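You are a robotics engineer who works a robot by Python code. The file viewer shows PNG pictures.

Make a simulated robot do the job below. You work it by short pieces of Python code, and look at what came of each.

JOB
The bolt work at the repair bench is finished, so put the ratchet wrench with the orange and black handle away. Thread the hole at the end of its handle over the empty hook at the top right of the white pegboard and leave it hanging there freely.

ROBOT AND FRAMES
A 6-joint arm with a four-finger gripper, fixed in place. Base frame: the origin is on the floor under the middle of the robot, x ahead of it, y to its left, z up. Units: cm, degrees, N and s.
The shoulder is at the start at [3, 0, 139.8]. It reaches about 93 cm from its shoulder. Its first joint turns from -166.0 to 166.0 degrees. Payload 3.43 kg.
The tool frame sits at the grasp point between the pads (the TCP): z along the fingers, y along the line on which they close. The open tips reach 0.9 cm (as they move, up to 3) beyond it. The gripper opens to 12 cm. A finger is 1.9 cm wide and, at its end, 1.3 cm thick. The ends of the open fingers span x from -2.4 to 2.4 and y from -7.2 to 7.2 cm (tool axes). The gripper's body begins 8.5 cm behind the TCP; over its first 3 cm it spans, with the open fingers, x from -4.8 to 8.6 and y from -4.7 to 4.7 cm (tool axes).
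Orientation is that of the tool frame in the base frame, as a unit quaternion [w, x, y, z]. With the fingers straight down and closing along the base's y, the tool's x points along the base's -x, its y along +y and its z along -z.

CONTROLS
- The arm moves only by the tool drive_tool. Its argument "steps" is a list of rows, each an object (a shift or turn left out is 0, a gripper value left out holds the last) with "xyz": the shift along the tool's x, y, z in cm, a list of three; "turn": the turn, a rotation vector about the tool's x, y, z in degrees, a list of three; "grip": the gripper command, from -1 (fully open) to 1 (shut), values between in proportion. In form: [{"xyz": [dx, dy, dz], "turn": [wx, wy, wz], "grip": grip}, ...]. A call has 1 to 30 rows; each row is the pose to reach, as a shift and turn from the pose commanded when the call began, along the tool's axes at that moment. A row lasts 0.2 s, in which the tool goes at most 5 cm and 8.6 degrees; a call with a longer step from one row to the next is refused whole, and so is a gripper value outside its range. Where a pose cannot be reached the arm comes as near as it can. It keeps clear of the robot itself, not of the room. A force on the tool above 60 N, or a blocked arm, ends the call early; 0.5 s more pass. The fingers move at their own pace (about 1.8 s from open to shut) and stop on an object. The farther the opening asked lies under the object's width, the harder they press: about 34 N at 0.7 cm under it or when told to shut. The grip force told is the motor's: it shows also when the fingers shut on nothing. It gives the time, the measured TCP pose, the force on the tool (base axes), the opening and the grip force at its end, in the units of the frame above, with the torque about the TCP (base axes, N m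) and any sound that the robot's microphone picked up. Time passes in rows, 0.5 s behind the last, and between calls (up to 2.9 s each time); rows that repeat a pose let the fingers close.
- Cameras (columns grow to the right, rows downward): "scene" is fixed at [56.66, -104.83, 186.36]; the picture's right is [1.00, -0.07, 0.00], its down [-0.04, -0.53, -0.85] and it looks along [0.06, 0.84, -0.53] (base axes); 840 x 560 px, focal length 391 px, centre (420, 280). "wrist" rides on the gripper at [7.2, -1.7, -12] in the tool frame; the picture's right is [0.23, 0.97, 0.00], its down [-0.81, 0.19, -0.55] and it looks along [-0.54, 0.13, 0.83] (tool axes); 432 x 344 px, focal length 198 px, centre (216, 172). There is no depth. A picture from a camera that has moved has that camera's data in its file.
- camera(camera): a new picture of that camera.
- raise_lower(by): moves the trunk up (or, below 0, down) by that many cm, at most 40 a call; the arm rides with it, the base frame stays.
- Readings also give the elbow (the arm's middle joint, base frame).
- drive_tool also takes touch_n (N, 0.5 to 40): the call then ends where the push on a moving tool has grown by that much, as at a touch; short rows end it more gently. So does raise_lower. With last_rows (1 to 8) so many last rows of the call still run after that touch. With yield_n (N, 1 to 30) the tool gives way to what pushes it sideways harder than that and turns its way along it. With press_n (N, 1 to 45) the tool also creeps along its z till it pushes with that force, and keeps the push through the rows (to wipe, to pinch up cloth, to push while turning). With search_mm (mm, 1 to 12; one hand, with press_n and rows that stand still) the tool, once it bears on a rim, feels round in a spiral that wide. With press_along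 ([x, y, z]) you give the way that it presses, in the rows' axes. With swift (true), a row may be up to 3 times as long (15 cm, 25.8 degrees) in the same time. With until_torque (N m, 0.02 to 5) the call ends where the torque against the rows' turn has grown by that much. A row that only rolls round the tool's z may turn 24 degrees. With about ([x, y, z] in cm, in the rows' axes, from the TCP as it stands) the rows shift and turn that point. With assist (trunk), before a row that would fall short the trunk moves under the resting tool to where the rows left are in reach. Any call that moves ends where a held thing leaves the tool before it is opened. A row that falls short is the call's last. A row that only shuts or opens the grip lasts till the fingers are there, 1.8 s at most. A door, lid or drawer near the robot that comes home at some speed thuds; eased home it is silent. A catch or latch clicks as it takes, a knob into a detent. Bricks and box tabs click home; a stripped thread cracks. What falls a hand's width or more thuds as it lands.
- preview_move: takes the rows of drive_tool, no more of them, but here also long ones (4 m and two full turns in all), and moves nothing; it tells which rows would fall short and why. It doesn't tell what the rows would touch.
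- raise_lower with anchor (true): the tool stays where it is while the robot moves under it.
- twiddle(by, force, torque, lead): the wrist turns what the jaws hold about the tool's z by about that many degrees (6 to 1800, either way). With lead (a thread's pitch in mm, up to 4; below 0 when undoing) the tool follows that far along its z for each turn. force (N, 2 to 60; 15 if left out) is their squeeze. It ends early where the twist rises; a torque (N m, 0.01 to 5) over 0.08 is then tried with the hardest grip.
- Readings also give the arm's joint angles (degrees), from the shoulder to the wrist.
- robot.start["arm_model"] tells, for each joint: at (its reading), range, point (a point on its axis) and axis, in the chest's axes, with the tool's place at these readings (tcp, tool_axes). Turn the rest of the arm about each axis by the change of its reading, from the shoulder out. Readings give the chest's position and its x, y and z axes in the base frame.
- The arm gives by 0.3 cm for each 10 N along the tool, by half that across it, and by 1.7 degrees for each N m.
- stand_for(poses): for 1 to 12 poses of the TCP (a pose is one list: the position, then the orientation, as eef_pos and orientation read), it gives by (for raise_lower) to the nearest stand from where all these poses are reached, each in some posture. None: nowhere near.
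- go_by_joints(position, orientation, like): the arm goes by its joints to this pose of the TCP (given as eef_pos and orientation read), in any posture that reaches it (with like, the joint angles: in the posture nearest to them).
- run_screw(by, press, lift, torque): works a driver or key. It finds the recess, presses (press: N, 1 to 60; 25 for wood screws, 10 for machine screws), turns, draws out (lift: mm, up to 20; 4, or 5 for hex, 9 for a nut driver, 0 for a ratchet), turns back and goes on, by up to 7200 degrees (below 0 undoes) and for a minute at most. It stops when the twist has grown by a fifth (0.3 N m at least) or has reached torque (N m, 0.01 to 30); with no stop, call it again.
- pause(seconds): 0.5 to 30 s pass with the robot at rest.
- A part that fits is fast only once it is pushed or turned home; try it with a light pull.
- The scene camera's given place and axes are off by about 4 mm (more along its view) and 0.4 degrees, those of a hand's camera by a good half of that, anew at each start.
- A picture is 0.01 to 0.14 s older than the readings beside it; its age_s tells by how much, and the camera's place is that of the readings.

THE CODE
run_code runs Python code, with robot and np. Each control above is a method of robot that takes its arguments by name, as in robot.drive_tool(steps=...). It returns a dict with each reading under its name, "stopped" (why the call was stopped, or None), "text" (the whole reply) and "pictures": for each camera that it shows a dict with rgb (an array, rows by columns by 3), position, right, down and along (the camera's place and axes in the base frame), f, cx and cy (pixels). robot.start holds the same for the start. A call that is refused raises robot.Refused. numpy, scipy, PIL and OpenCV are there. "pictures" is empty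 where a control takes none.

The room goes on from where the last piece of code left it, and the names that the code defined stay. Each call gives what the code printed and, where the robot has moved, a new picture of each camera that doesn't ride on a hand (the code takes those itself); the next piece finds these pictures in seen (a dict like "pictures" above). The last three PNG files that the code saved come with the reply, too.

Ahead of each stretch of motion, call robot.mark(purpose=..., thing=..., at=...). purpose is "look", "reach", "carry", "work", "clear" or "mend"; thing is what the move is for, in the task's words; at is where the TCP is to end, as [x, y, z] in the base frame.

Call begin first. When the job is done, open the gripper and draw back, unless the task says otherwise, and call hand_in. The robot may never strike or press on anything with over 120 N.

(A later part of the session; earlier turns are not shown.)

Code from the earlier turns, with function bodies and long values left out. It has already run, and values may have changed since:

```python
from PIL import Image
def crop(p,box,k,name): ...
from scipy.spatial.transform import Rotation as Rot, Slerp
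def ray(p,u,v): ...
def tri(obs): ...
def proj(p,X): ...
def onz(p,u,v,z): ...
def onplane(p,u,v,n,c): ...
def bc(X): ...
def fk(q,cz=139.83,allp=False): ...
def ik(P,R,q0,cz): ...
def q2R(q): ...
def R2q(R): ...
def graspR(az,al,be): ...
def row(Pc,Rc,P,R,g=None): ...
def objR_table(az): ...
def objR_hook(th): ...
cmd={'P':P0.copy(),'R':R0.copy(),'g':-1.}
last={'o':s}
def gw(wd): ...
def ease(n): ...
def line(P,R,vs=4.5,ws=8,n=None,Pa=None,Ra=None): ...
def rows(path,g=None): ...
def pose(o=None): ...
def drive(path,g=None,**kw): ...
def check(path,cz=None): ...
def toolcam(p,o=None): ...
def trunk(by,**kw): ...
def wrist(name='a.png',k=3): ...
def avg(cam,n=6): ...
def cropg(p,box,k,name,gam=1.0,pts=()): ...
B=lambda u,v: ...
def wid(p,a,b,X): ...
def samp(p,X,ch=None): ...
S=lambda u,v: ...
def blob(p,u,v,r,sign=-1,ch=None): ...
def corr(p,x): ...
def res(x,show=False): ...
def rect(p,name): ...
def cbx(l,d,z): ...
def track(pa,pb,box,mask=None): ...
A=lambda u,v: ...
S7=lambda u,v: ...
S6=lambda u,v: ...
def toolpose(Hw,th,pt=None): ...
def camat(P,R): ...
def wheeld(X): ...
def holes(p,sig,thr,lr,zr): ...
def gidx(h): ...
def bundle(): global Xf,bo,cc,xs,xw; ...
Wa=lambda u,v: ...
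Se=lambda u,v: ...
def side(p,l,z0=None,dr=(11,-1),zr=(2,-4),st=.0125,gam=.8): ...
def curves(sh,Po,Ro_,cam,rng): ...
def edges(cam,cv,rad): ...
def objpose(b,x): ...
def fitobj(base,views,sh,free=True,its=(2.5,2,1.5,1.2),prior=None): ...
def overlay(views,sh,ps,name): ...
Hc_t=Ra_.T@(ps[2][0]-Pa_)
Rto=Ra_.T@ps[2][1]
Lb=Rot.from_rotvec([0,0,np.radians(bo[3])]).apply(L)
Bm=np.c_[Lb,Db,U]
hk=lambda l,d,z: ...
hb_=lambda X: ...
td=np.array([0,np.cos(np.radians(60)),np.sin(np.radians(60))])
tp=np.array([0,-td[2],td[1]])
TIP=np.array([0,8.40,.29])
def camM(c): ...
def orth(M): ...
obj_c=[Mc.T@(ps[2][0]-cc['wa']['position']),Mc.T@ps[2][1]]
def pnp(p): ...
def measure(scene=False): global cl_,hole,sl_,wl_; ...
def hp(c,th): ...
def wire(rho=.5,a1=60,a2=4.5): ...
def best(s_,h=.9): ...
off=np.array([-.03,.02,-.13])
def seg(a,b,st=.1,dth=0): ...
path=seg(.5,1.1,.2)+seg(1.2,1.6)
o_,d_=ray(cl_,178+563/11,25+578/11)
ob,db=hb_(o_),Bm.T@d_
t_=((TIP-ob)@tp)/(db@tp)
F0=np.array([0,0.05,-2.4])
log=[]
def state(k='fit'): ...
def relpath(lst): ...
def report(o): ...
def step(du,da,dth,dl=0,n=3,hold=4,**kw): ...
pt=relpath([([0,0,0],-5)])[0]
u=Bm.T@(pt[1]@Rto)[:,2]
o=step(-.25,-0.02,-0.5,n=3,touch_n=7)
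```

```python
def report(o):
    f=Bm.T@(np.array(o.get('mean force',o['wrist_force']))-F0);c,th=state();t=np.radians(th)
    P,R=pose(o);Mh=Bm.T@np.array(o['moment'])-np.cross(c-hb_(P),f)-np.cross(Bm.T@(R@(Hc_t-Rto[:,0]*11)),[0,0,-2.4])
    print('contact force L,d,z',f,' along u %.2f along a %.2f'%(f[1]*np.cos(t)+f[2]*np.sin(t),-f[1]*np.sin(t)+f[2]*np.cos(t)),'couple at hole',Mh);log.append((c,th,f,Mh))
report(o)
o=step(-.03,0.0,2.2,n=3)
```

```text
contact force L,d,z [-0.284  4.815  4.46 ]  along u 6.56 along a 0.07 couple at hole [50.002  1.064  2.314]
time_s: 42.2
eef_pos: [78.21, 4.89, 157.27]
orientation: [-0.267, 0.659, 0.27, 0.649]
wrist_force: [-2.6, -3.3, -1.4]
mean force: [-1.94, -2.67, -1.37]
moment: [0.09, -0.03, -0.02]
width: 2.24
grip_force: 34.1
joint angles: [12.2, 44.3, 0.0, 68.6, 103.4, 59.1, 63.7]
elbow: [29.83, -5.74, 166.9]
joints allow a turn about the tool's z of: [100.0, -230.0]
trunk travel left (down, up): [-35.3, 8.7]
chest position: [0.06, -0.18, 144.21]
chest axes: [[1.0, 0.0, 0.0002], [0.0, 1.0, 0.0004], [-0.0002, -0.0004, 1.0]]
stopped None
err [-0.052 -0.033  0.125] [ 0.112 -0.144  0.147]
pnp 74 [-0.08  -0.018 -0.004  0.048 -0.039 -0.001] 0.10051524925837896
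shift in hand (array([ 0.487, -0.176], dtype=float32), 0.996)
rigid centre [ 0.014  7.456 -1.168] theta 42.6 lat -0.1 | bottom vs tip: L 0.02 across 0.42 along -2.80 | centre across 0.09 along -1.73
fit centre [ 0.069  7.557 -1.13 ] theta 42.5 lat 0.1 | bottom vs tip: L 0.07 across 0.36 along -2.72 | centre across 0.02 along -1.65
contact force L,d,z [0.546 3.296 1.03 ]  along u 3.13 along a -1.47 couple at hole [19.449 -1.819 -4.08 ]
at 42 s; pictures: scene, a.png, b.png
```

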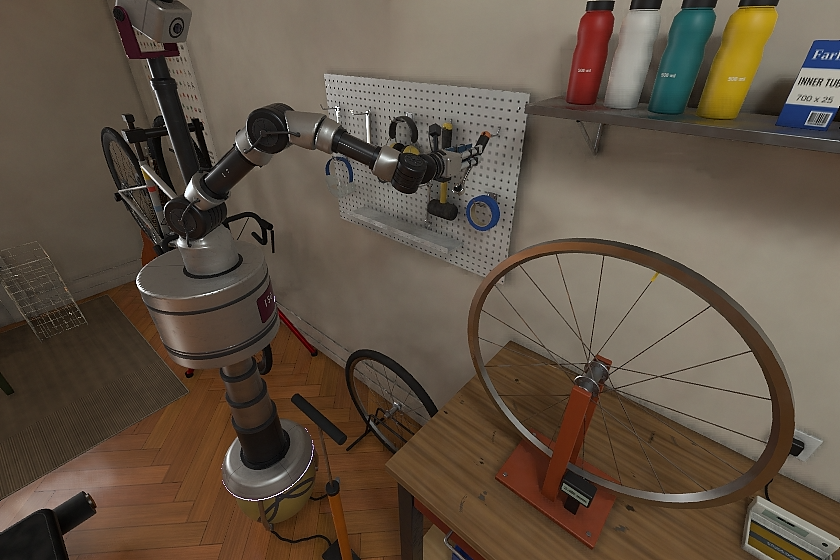

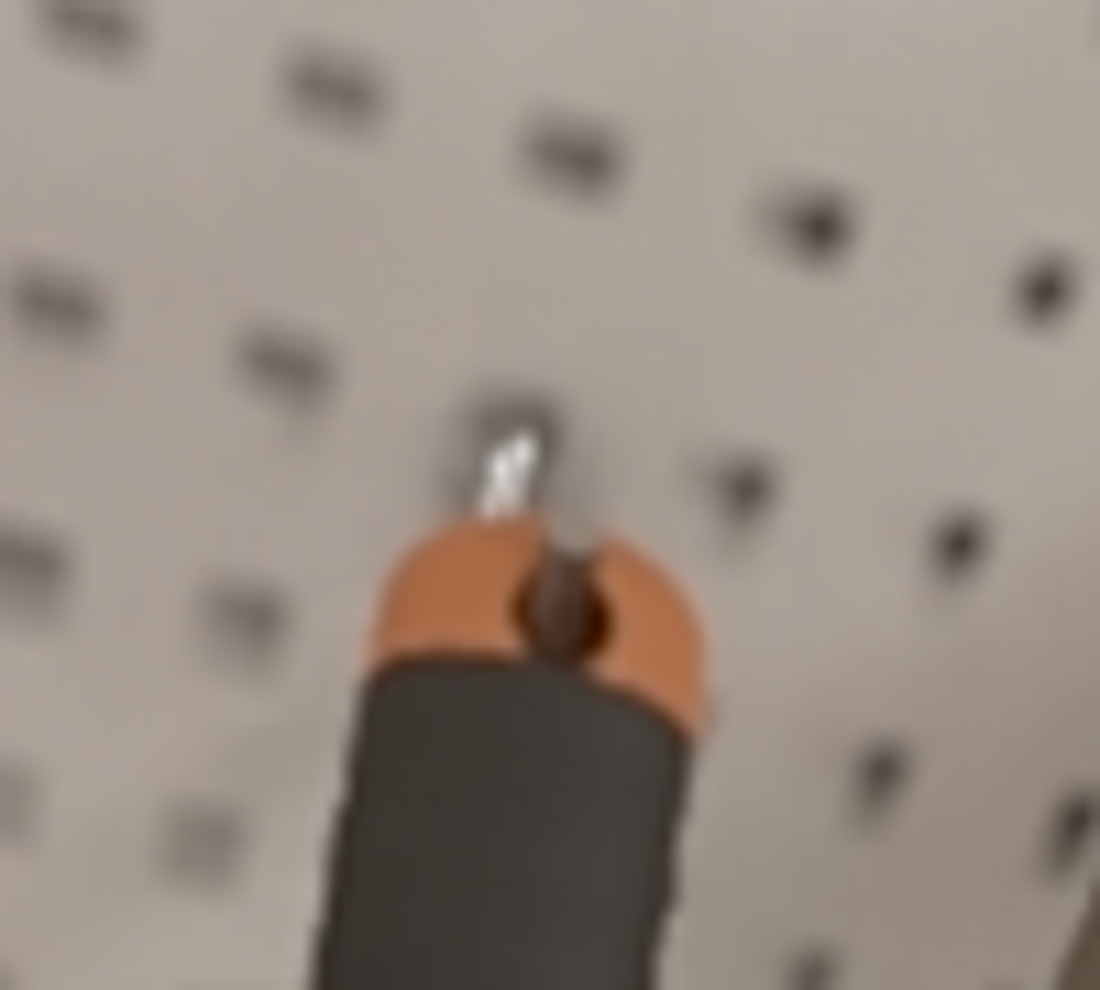

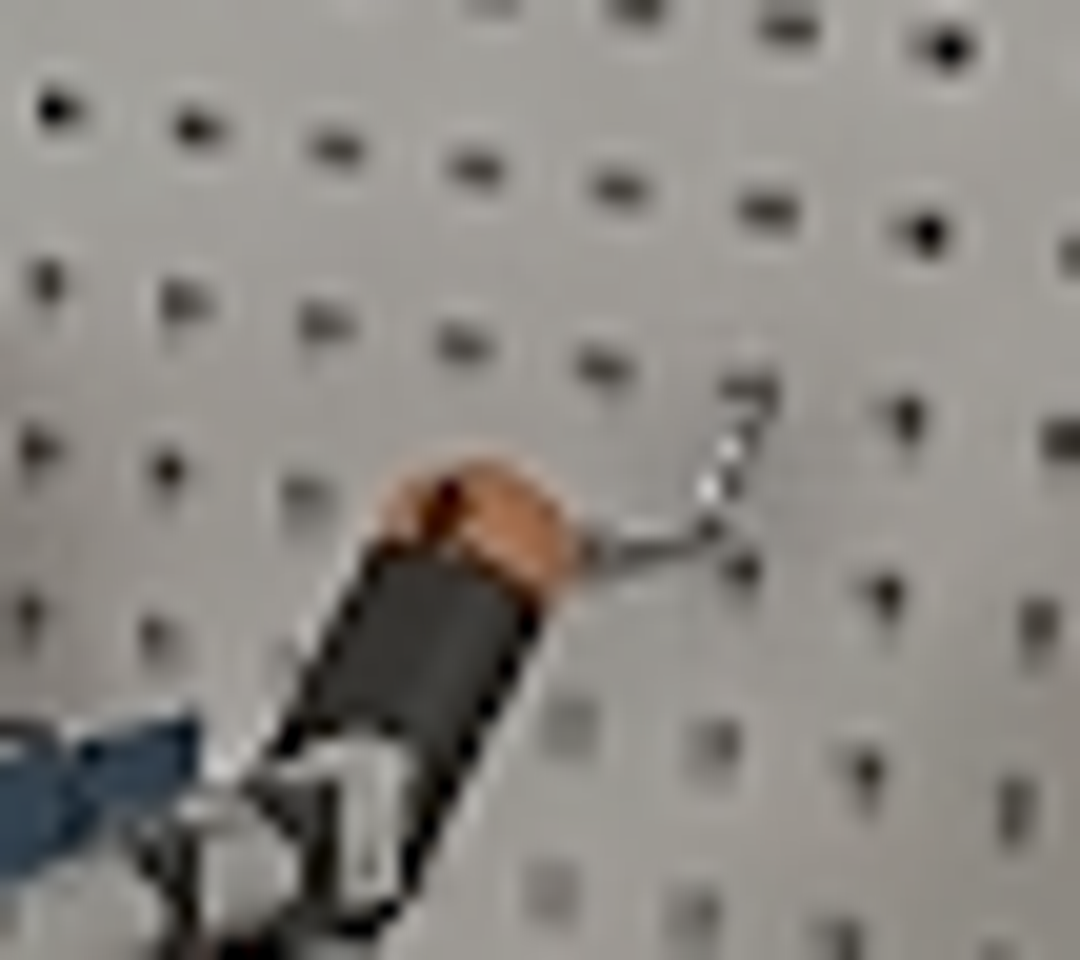

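```python
def report(o):
    fw=np.array(o.get('mean force',o['wrist_force']))-F0;f=Bm.T@fw;c,th=state();t=np.radians(th)
    P,R=pose(o);Hw,Rw=hole['fit'];M=np.array(o['moment'])
    Mh=Bm.T@(M-np.cross(Hw-P,fw)/100-np.cross(Hw-Rw[:,0]*11-P,[0,0,-2.4])/100)
    Mg=Bm.T@(M-np.cross(Hw-Rw[:,0]*7.9-P,fw+F0)/100)
    print('force L %.2f u %.2f a %.2f'%(f[0],f[1]*np.cos(t)+f[2]*np.sin(t),-f[1]*np.sin(t)+f[2]*np.cos(t)),'couple at hole',Mh,'at grip',Mg);log.append((c,th,f,Mh))
report(o)
o=step(-.12,-0.04,2.5,n=3)
```

```text
force L 0.55 u 3.13 a -1.47 couple at hole [-0.114 -0.025  0.021] at grip [ 0.183 -0.054 -0.012]
time_s: 43.7
eef_pos: [78.26, 4.99, 157.33]
orientation: [-0.259, 0.673, 0.275, 0.636]
wrist_force: [0.1, -1.0, -0.4]
mean force: [-0.34, -0.1, -1.02]
moment: [0.16, -0.14, 0.02]
width: 2.24
grip_force: 34.1
joint angles: [12.2, 43.9, 0.0, 67.4, 99.9, 58.0, 66.8]
elbow: [29.55, -5.75, 167.2]
joints allow a turn about the tool's z of: [100.0, -240.0]
trunk travel left (down, up): [-35.3, 8.7]
chest position: [0.05, -0.01, 144.2]
chest axes: [[1.0, 0.0, 0.0], [0.0, 1.0, 0.0], [0.0, 0.0, 1.0]]
stopped None
err [ 0.066  0.135 -0.036] [ 0.076 -0.286 -0.102]
pnp 71 [ 0.04   0.104 -0.039  0.001  0.026  0.064] 0.09680452503720005
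shift in hand (array([ 0.846, -1.266], dtype=float32), 0.992)
rigid centre [ 0.009  7.281 -1.322] theta 45.0 lat -0.1 | bottom vs tip: L 0.01 across 0.45 along -3.04 | centre across 0.16 along -1.96
fit centre [ 0.072  7.545 -1.118] theta 42.8 lat -0.4 | bottom vs tip: L 0.08 across 0.37 along -2.72 | centre across 0.04 along -1.65
force L -0.13 u 1.19 a 0.78 couple at hole [ 0.094 -0.021  0.01 ] at grip [ 0.238 -0.01   0.017]
at 44 s; pictures: scene, a.png, b.png
```

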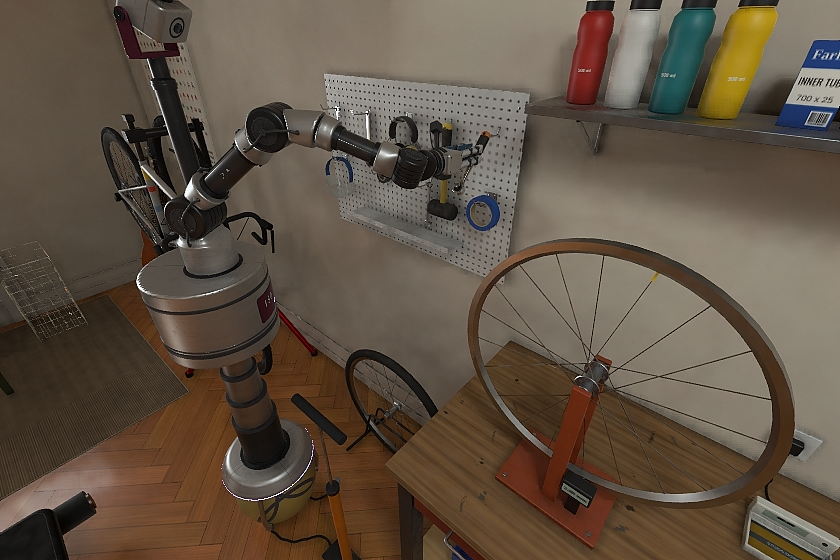

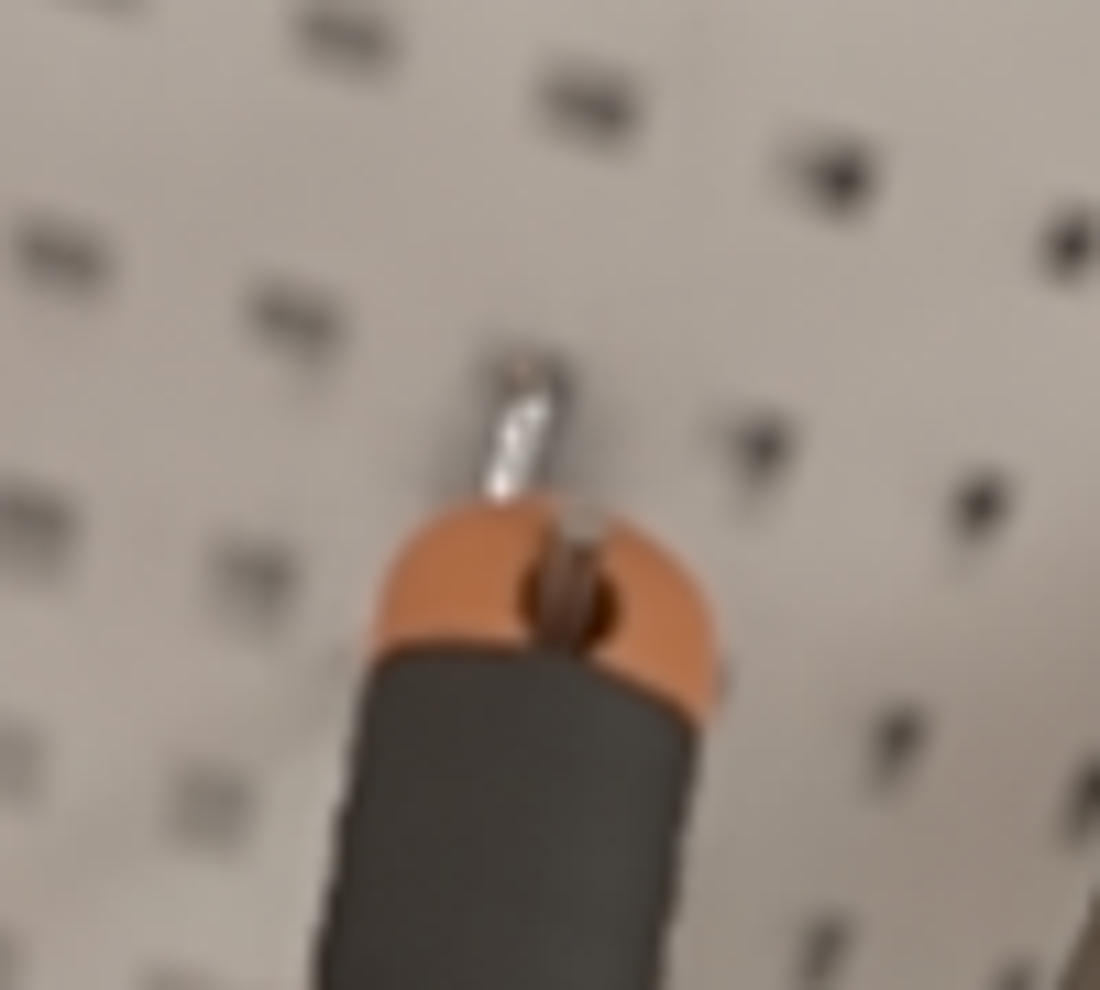

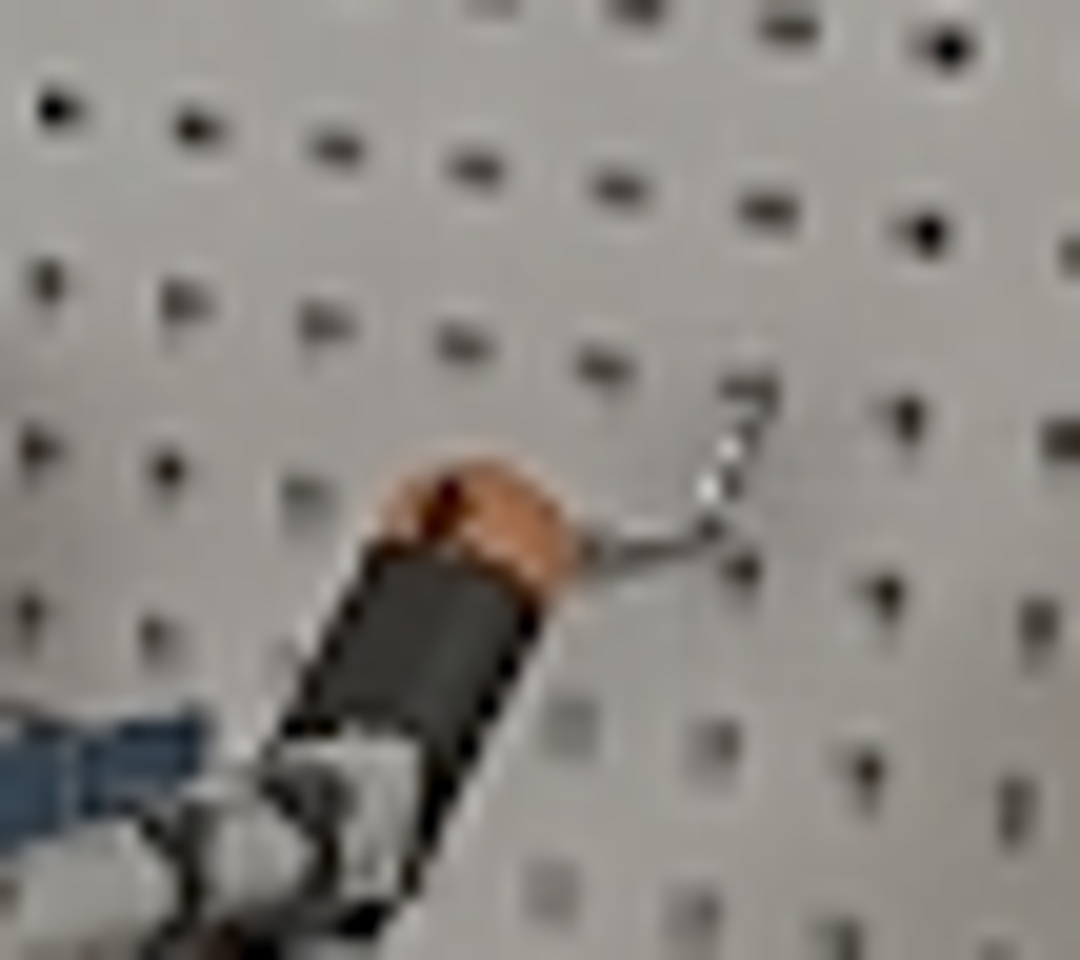

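```python
def rebase():
    global Hc_t,Rto,obj_c
    Hc_t=cmd['R'].T@(hole['fit'][0]-cmd['P']);Rto=pose()[1].T@hole['fit'][1]
    M=orth(camM(cl_));obj_c=[M.T@(hole['fit'][0]-cl_['position']),M.T@hole['fit'][1]]
old=(Hc_t.copy(),Rto.copy());rebase();print(old[0],Hc_t,old[0]-old[1][:,0]*7.9,Hc_t-Rto[:,0]*7.9)
def hp(c,th,ph=0):
    R=Rot.from_rotvec([0,0,np.radians(bo[3])]).as_matrix()@objR_hook(th)@Rot.from_rotvec([0,0,-np.radians(ph)]).as_matrix()@Rto.T;return hk(*c)-R@Hc_t,R
for cz in(144.2,135):
  q=last['o']['joint angles']
  for c,th,ph in [([0,7.55,-1.12],42.8,p) for p in(0,15,25,35,45)]+[([0,7.25,-1.3],32,45),([0,6.9,-1.45],20,45),([0,6.9,-1.45],20,38),([0,6.9,-1.45],20,30),([0,6.4,-1.5],10,25),([0,5,-1.7],5,10),([0,4,-1.8],5,0)]:
    P,R=hp(c,th,ph);q,e=ik(P,R,q,cz);print(cz,th,ph,hb_(P-24.8*R[:,2]).round(1),q.round(),round(e,2))
```

```text
[ 3.856 -0.136  7.479] [ 4.028 -0.078  7.149] [-2.052 -0.097  2.235] [-2.061 -0.097  2.117]
144.2 42.8 0 [ 0.1 39.7 -3.3] [12. 44.  0. 67. 99. 59. 67.] 0.0
144.2 42.8 15 [-6.  39.1 -2.8] [  8.  36.   0.  81. 111.  48.  68.] 0.0
144.2 42.8 25 [-9.9 38.2 -1.7] [  5.  31.   0.  87. 118.  40.  69.] 0.0
144.2 42.8 35 [-13.4  36.8  -0.3] [  1.  28.   0.  90. 126.  31.  71.] 0.0
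144.2 42.8 45 [-16.5  35.    1.7] [ -3.  25.   0.  91. 133.  20.  74.] 0.0
144.2 32 45 [-16.5  34.8  -3.7] [ -3.  29.   0.  95. 153.  35.  59.] 0.0
144.2 20 45 [-16.5  33.3  -9.5] [ -4.  35.   0.  95. 162.  51.  56.] 0.0
144.2 20 38 [-14.4  34.  -11.3] [ -2.  38.   0.  94. 157.  57.  54.] 0.0
144.2 20 30 [-11.7  34.6 -13. ] [  1.  42.   0.  90. 151.  62.  51.] 0.0
144.2 10 25 [ -9.9  31.8 -18.6] [  0.  52.   0.  82. 154.  74.  48.] 0.0
144.2 5 10 [ -4.   29.  -22.8] [  2.  66.   0.  60. 147.  79.  44.] 0.0
144.2 5 0 [  0.1  28.  -23.2] [  4.  75.   0.  41. 140.  76.  44.] 0.0
135 42.8 0 [ 0.1 39.7 -3.3] [12. 42.  0. 55. 91. 57. 84.] 0.0
135 42.8 15 [-6.  39.1 -2.8] [ 8. 32.  0. 71. 98. 44. 86.] 0.0
135 42.8 25 [-9.9 38.2 -1.7] [  5.  27.   0.  77. 101.  35.  91.] 0.0
135 42.8 35 [-13.4  36.8  -0.3] [  1.  24.   0.  80. 100.  25. 100.] 0.0
135 42.8 45 [-16.5  35.    1.7] [ -3.  22.   0.  79.  89.  15. 120.] 0.0
135 32 45 [-16.5  34.8  -3.7] [ -3.  24.   0.  86. 139.  24.  75.] 0.0
135 20 45 [-16.5  33.3  -9.5] [ -4.  28.   0.  90. 158.  39.  62.] 0.0
135 20 38 [-14.4  34.  -11.3] [ -2.  31.   0.  89. 152.  45.  60.] 0.0
135 20 30 [-11.7  34.6 -13. ] [  1.  34.   0.  86. 146.  52.  59.] 0.0
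135 10 25 [ -9.9  31.8 -18.6] [  0.  43.   0.  80. 152.  65.  53.] 0.0
135 5 10 [ -4.   29.  -22.8] [  2.  57.   0.  60. 146.  72.  48.] 0.0
135 5 0 [  0.1  28.  -23.2] [  4.  67.   0.  42. 139.  70.  49.] 0.0
at 44 s; pictures: none, as the robot has not moved
```

```python
def step(du,da,dth,dph=0,dl=0,n=3,hold=3,**kw):
    th0=state()[1];t=np.radians(th0+dth/2);dc=Bm@np.array([dl,du*np.cos(t)-da*np.sin(t),du*np.sin(t)+da*np.cos(t)])
    u=Bm@np.array([0,np.cos(np.radians(th0)),np.sin(np.radians(th0))]);c=hole['fit'][0];path=[]
    for k in ease(n):
        T=(Rot.from_rotvec(-Lb*np.radians(dth*k))*Rot.from_rotvec(-u*np.radians(dph*k))).as_matrix()
        path.append((c+dc*k+T@(cmd['P']-c),T@cmd['R']))
    o=drive(path+[path[-1]]*hold,**kw);measure(True);report(o);rebase()
    print('swing %.1f'%np.degrees(np.arcsin(hole['fit'][1][:,0]@Lb)),'collar in tool',Hc_t-Rto[:,0]*7.9,'pitch in hand %.1f'%np.degrees(np.arcsin(Rto[2,0])));return o
o=step(-.03,0.02,-1.0,dph=20,n=10,touch_n=8)
```

```text
time_s: 46.5
eef_pos: [76.76, 7.04, 157.68]
orientation: [-0.271, 0.725, 0.114, 0.623]
wrist_force: [-0.9, -0.8, -1.4]
mean force: [-0.46, -0.27, -1.7]
moment: [0.07, -0.11, -0.03]
width: 2.24
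grip_force: 34.2
joint angles: [6.7, 33.4, 0.0, 84.8, 115.4, 43.8, 67.6]
elbow: [25.4, -2.6, 171.78]
joints allow a turn about the tool's z of: [100.0, -240.0]
trunk travel left (down, up): [-35.3, 8.7]
chest position: [0.06, -0.02, 144.2]
chest axes: [[1.0, 0.0, -0.0001], [0.0, 1.0, 0.0001], [0.0001, -0.0001, 1.0]]
stopped None
err [0.13  0.05  0.103] [-0.313 -0.069  0.503]
pnp 59 [-0.083 -0.064  0.043  0.04   0.016 -0.025] 0.09820265003822753
shift in hand (array([ 0.995, -1.423], dtype=float32), 0.992)
rigid centre [ 0.049  7.514 -1.169] theta 42.5 lat -0.1 | bottom vs tip: L 0.05 across 0.38 along -2.77 | centre across 0.04 along -1.71
fit centre [ 0.023  7.527 -1.138] theta 41.8 lat 0.9 | bottom vs tip: L 0.00 across 0.39 along -2.74 | centre across 0.04 along -1.67
force L -0.10 u 0.88 a 0.15 couple at hole [ 0.059 -0.021 -0.023] at grip [ 0.171  0.029 -0.033]
swing 19.8 collar in tool [-2.107 -0.098  2.112] pitch in hand 39.4
at 47 s; pictures: scene, a.png, b.png
```

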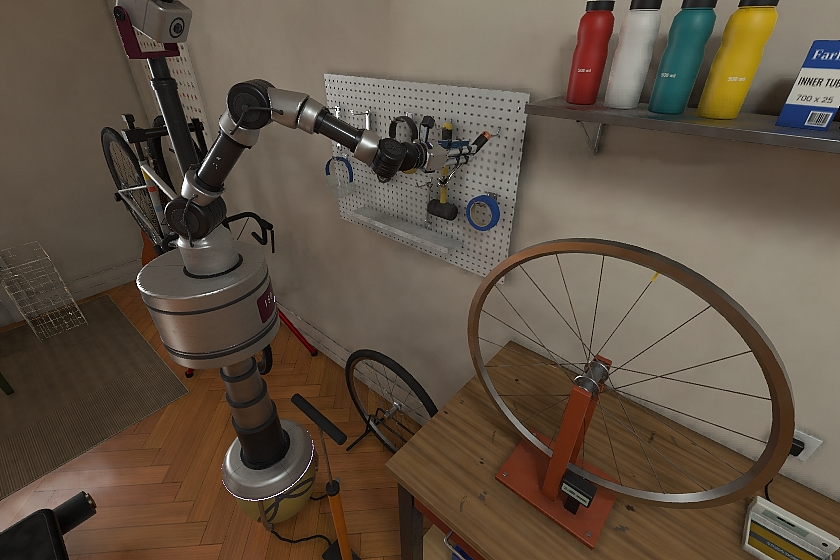

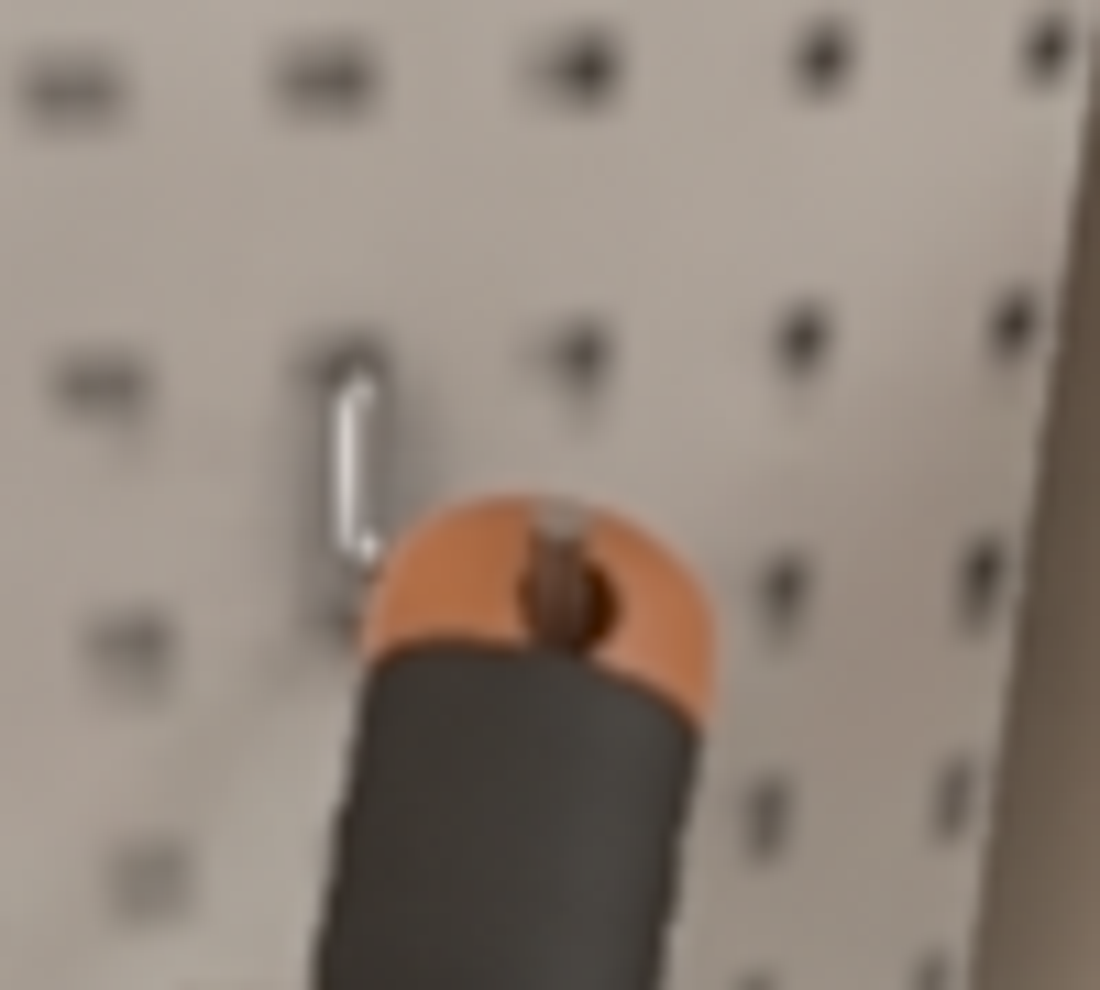

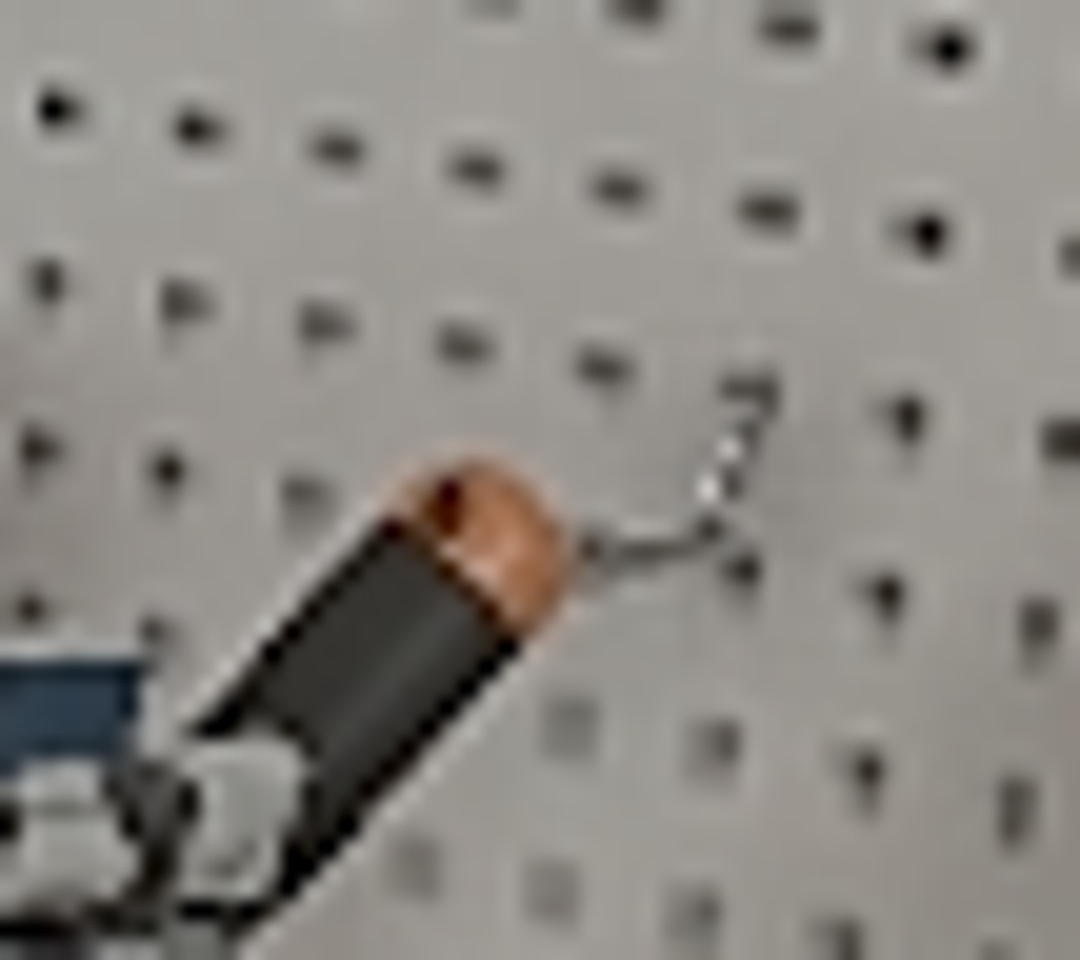

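```python
o=step(-.10,0.0,-3.0,dph=23,n=11,touch_n=7)
```

```text
time_s: 49.5
eef_pos: [75.62, 9.64, 158.37]
orientation: [-0.279, 0.75, -0.084, 0.594]
wrist_force: [0.7, -0.6, 0.3]
mean force: [1.01, -0.65, -0.51]
moment: [-0.24, -0.05, -0.03]
width: 2.24
grip_force: 33.9
joint angles: [-2.1, 26.3, 0.0, 92.3, 139.8, 26.0, 66.4]
elbow: [22.17, 0.69, 174.21]
joints allow a turn about the tool's z of: [100.0, -240.0]
trunk travel left (down, up): [-35.3, 8.7]
chest position: [0.07, -0.02, 144.2]
chest axes: [[1.0, 0.0, -0.0001], [0.0, 1.0, 0.0001], [0.0001, -0.0001, 1.0]]
stopped None
err [-0.054 -0.064 -0.007] [-0.993  0.214  0.107]
pnp 45 [-0.048  0.    -0.055 -0.013 -0.106  0.058] 0.1465976885548912
shift in hand (array([-0.217, -1.332], dtype=float32), 0.993)
rigid centre [ 0.078  7.547 -1.203] theta 39.0 lat 0.4 | bottom vs tip: L 0.07 across 0.39 along -2.76 | centre across -0.01 along -1.72
fit centre [ 0.034  7.523 -1.188] theta 40.2 lat -0.8 | bottom vs tip: L 0.05 across 0.40 along -2.77 | centre across 0.02 along -1.72
force L 1.21 u 1.05 a 1.58 couple at hole [-0.223  0.083  0.029] at grip [-0.129  0.181 -0.004]
swing 42.6 collar in tool [-2.084 -0.035  2.058] pitch in hand 39.3
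at 50 s; pictures: scene, a.png, b.png
```

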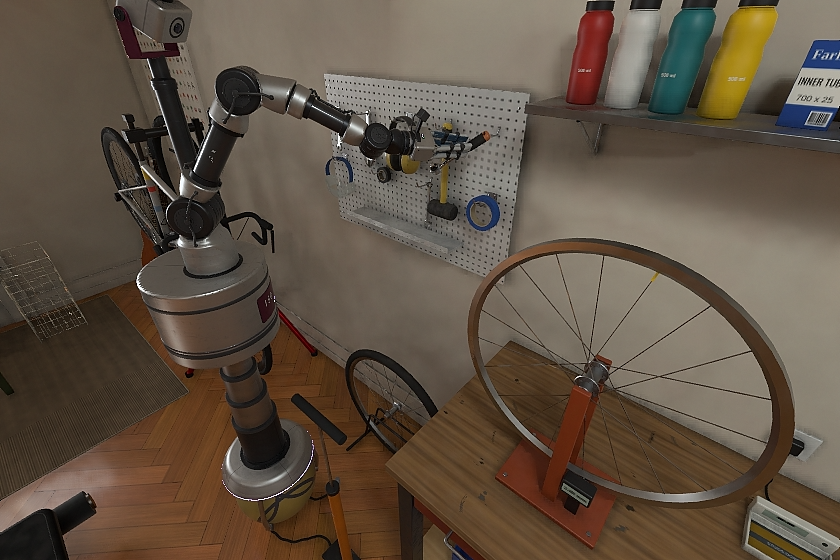

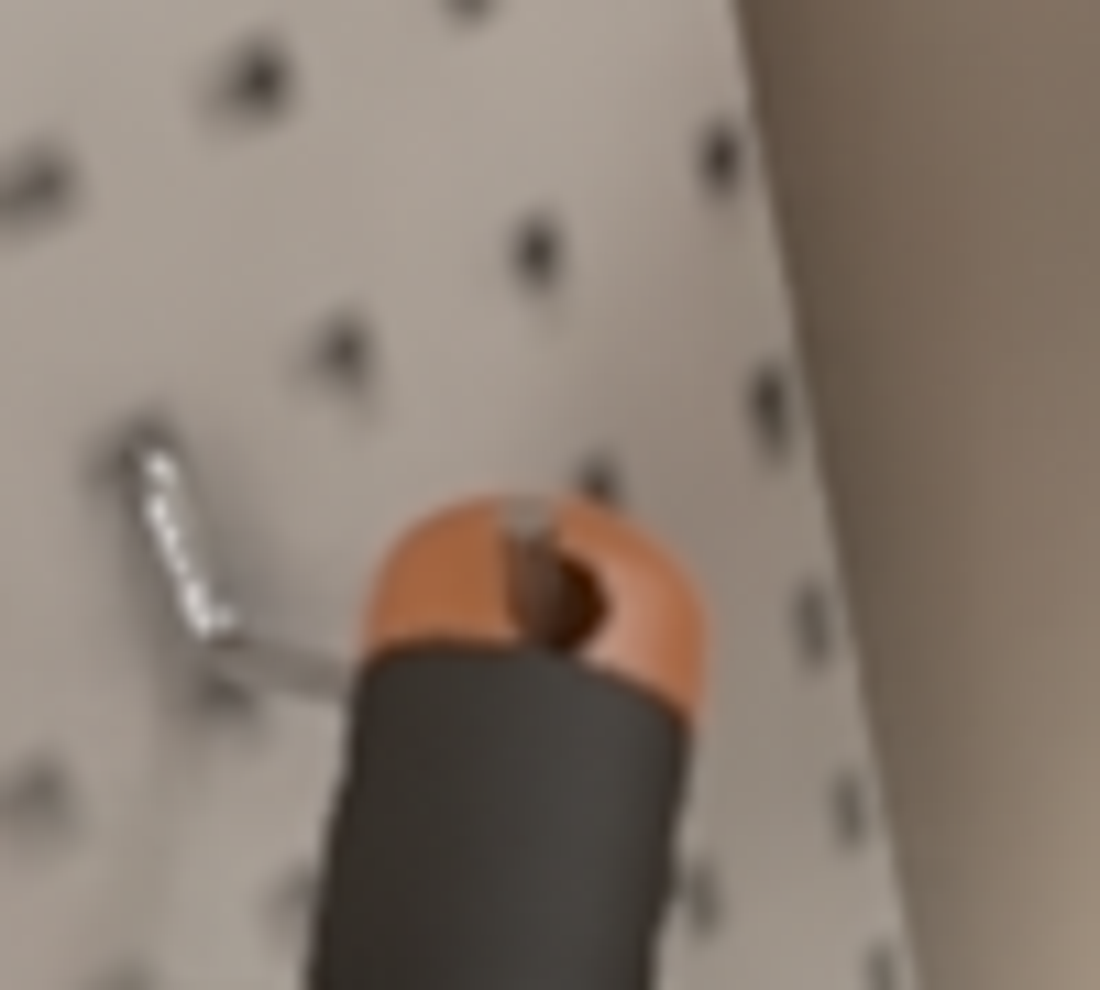

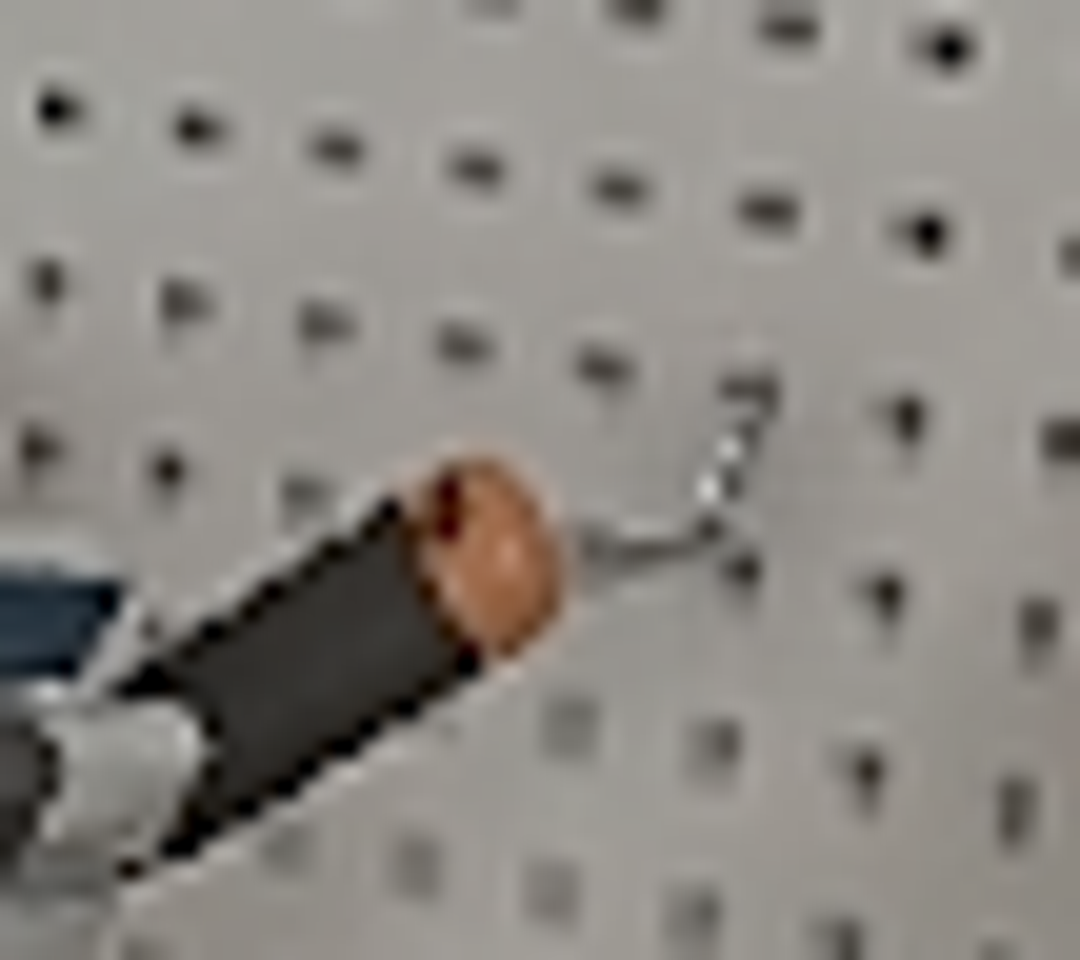

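```python
Image.fromarray(side(cl_,bo[0])).save('c.png')
o=step(-.17,0.05,0.2,dl=.02,n=4,touch_n=7)
```

```text
time_s: 51.1
eef_pos: [75.62, 9.69, 158.39]
orientation: [-0.279, 0.75, -0.088, 0.593]
wrist_force: [-2.0, -2.6, -0.3]
mean force: [-2.42, -2.79, -0.28]
moment: [-0.23, -0.1, -0.12]
width: 2.24
grip_force: 33.5
joint angles: [-2.3, 26.4, 0.0, 92.1, 140.0, 25.5, 66.7]
elbow: [22.09, 0.82, 174.45]
joints allow a turn about the tool's z of: [100.0, -240.0]
trunk travel left (down, up): [-35.3, 8.7]
chest position: [0.0, -0.06, 144.2]
chest axes: [[1.0, 0.0, 0.0004], [0.0, 1.0, 0.0004], [-0.0004, -0.0004, 1.0]]
stopped None
err [-0.177 -0.109  0.065] [-0.569  0.289 -0.202]
pnp 44 [-0.071  0.008 -0.056  0.003 -0.058  0.067] 0.1241297038143685
shift in hand (array([-0.137, -1.412], dtype=float32), 0.993)
rigid centre [ 0.025  7.516 -1.195] theta 40.2 lat -0.8 | bottom vs tip: L 0.04 across 0.40 along -2.78 | centre across 0.02 along -1.73
fit centre [ 0.028  7.526 -1.186] theta 40.1 lat -1.0 | bottom vs tip: L 0.05 across 0.40 along -2.77 | centre across 0.02 along -1.72
force L 0.29 u 4.21 a -0.78 couple at hole [-0.291  0.075  0.09 ] at grip [-0.013  0.228 -0.122]
swing 43.1 collar in tool [-2.024 -0.016  1.902] pitch in hand 39.2
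at 51 s; pictures: scene, c.png, a.png, b.png
```

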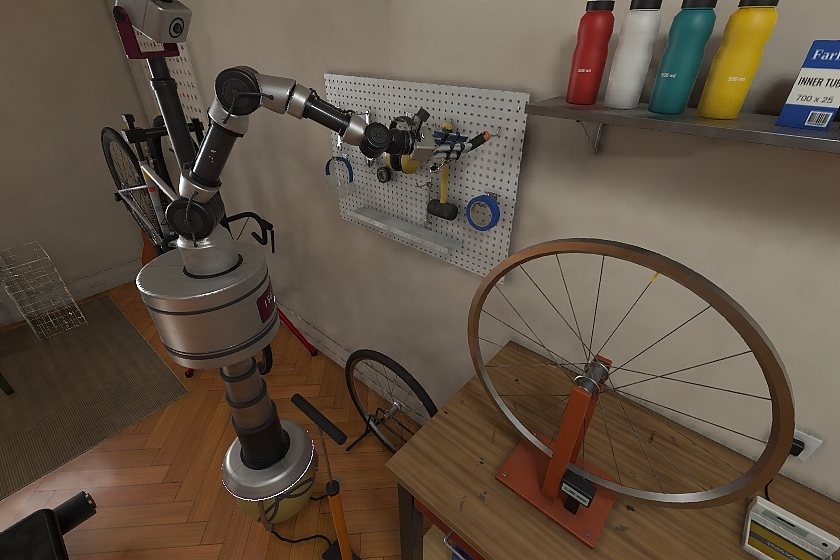

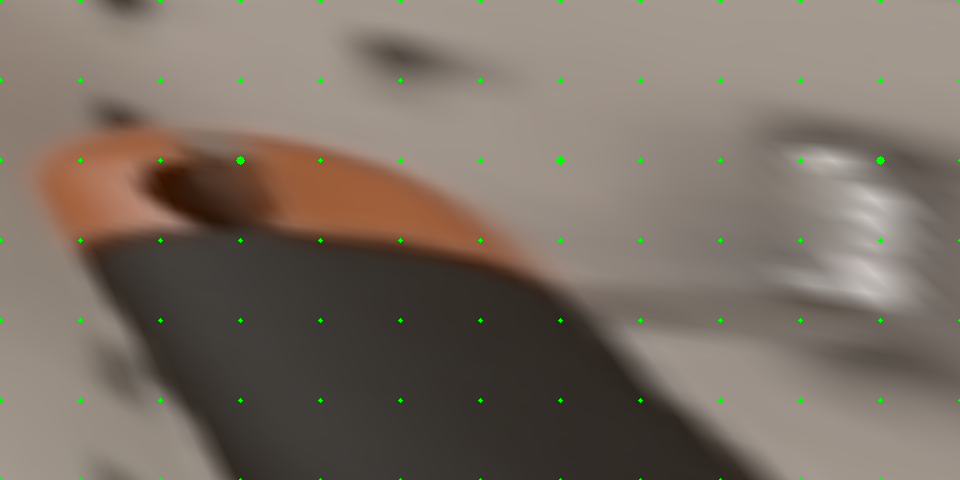

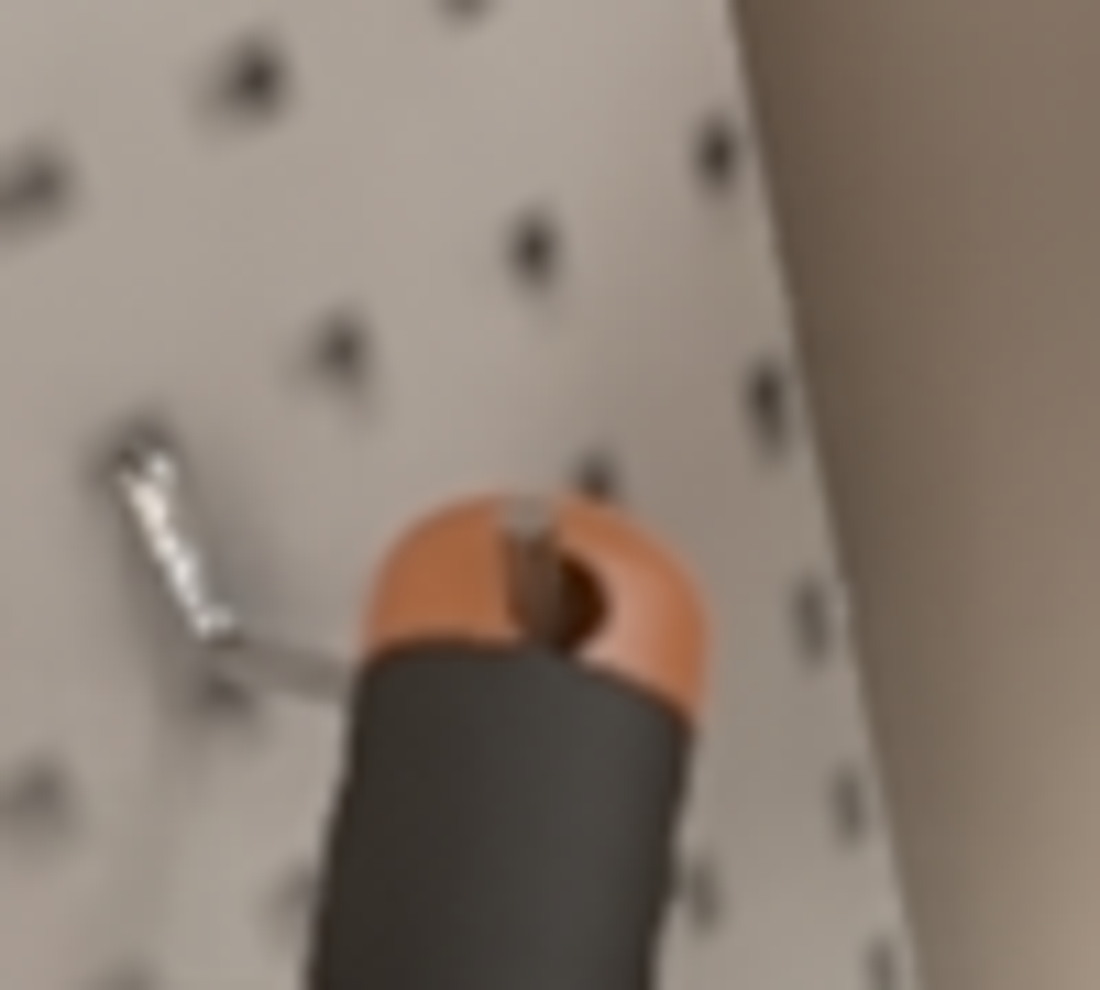

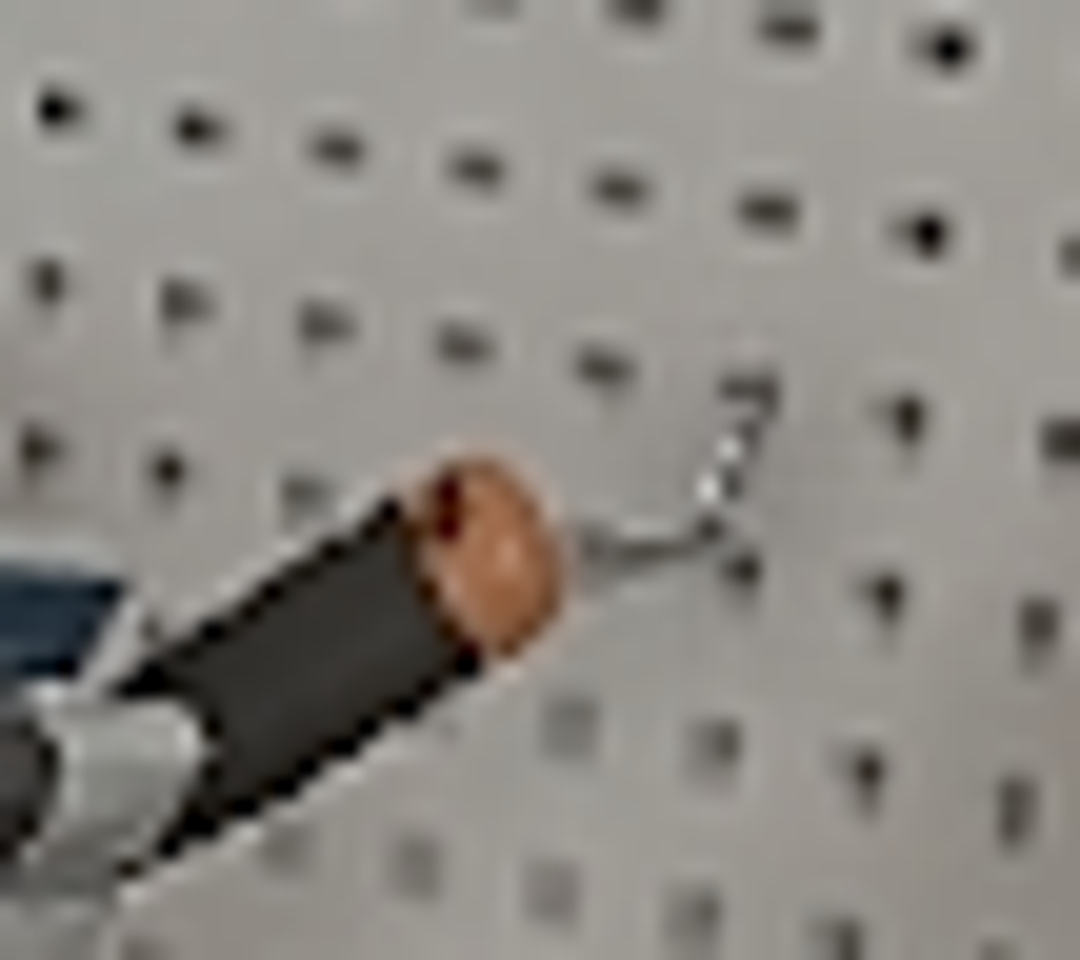

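```python
o=step(-.07,-0.02,-3.0,dph=-25,n=12,touch_n=8)
```

```text
time_s: 54.3
eef_pos: [77.04, 7.19, 156.97]
orientation: [-0.295, 0.69, 0.114, 0.651]
wrist_force: [-1.7, -0.6, -0.5]
mean force: [-1.85, -0.95, 0.15]
moment: [0.01, -0.05, -0.02]
width: 2.24
grip_force: 34.5
joint angles: [7.0, 37.0, 0.0, 84.7, 122.5, 50.7, 60.8]
elbow: [26.95, -2.95, 170.43]
joints allow a turn about the tool's z of: [110.0, -230.0]
trunk travel left (down, up): [-35.3, 8.7]
chest position: [0.01, -0.04, 144.2]
chest axes: [[1.0, 0.0, 0.0003], [0.0, 1.0, 0.0002], [-0.0003, -0.0002, 1.0]]
stopped None
err [-0.186 -0.032  0.313] [-0.05   0.306  0.168]
pnp 64 [ 0.004 -0.021 -0.046 -0.067 -0.125  0.06 ] 0.10257129870202775
shift in hand (array([ 0.751, -1.447], dtype=float32), 0.992)
rigid centre [-0.066  7.392 -1.248] theta 36.6 lat -0.2 | bottom vs tip: L -0.06 across 0.55 along -2.86 | centre across 0.10 along -1.84
fit centre [-0.001  7.42  -1.249] theta 36.3 lat 0.2 | bottom vs tip: L -0.01 across 0.53 along -2.85 | centre across 0.08 along -1.82
force L -0.60 u 3.13 a 0.86 couple at hole [-0.194 -0.083 -0.012] at grip [ 0.082  0.042 -0.037]
swing 18.6 collar in tool [-2.047 -0.114  1.968] pitch in hand 39.1
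at 54 s; pictures: scene, a.png, b.png
```

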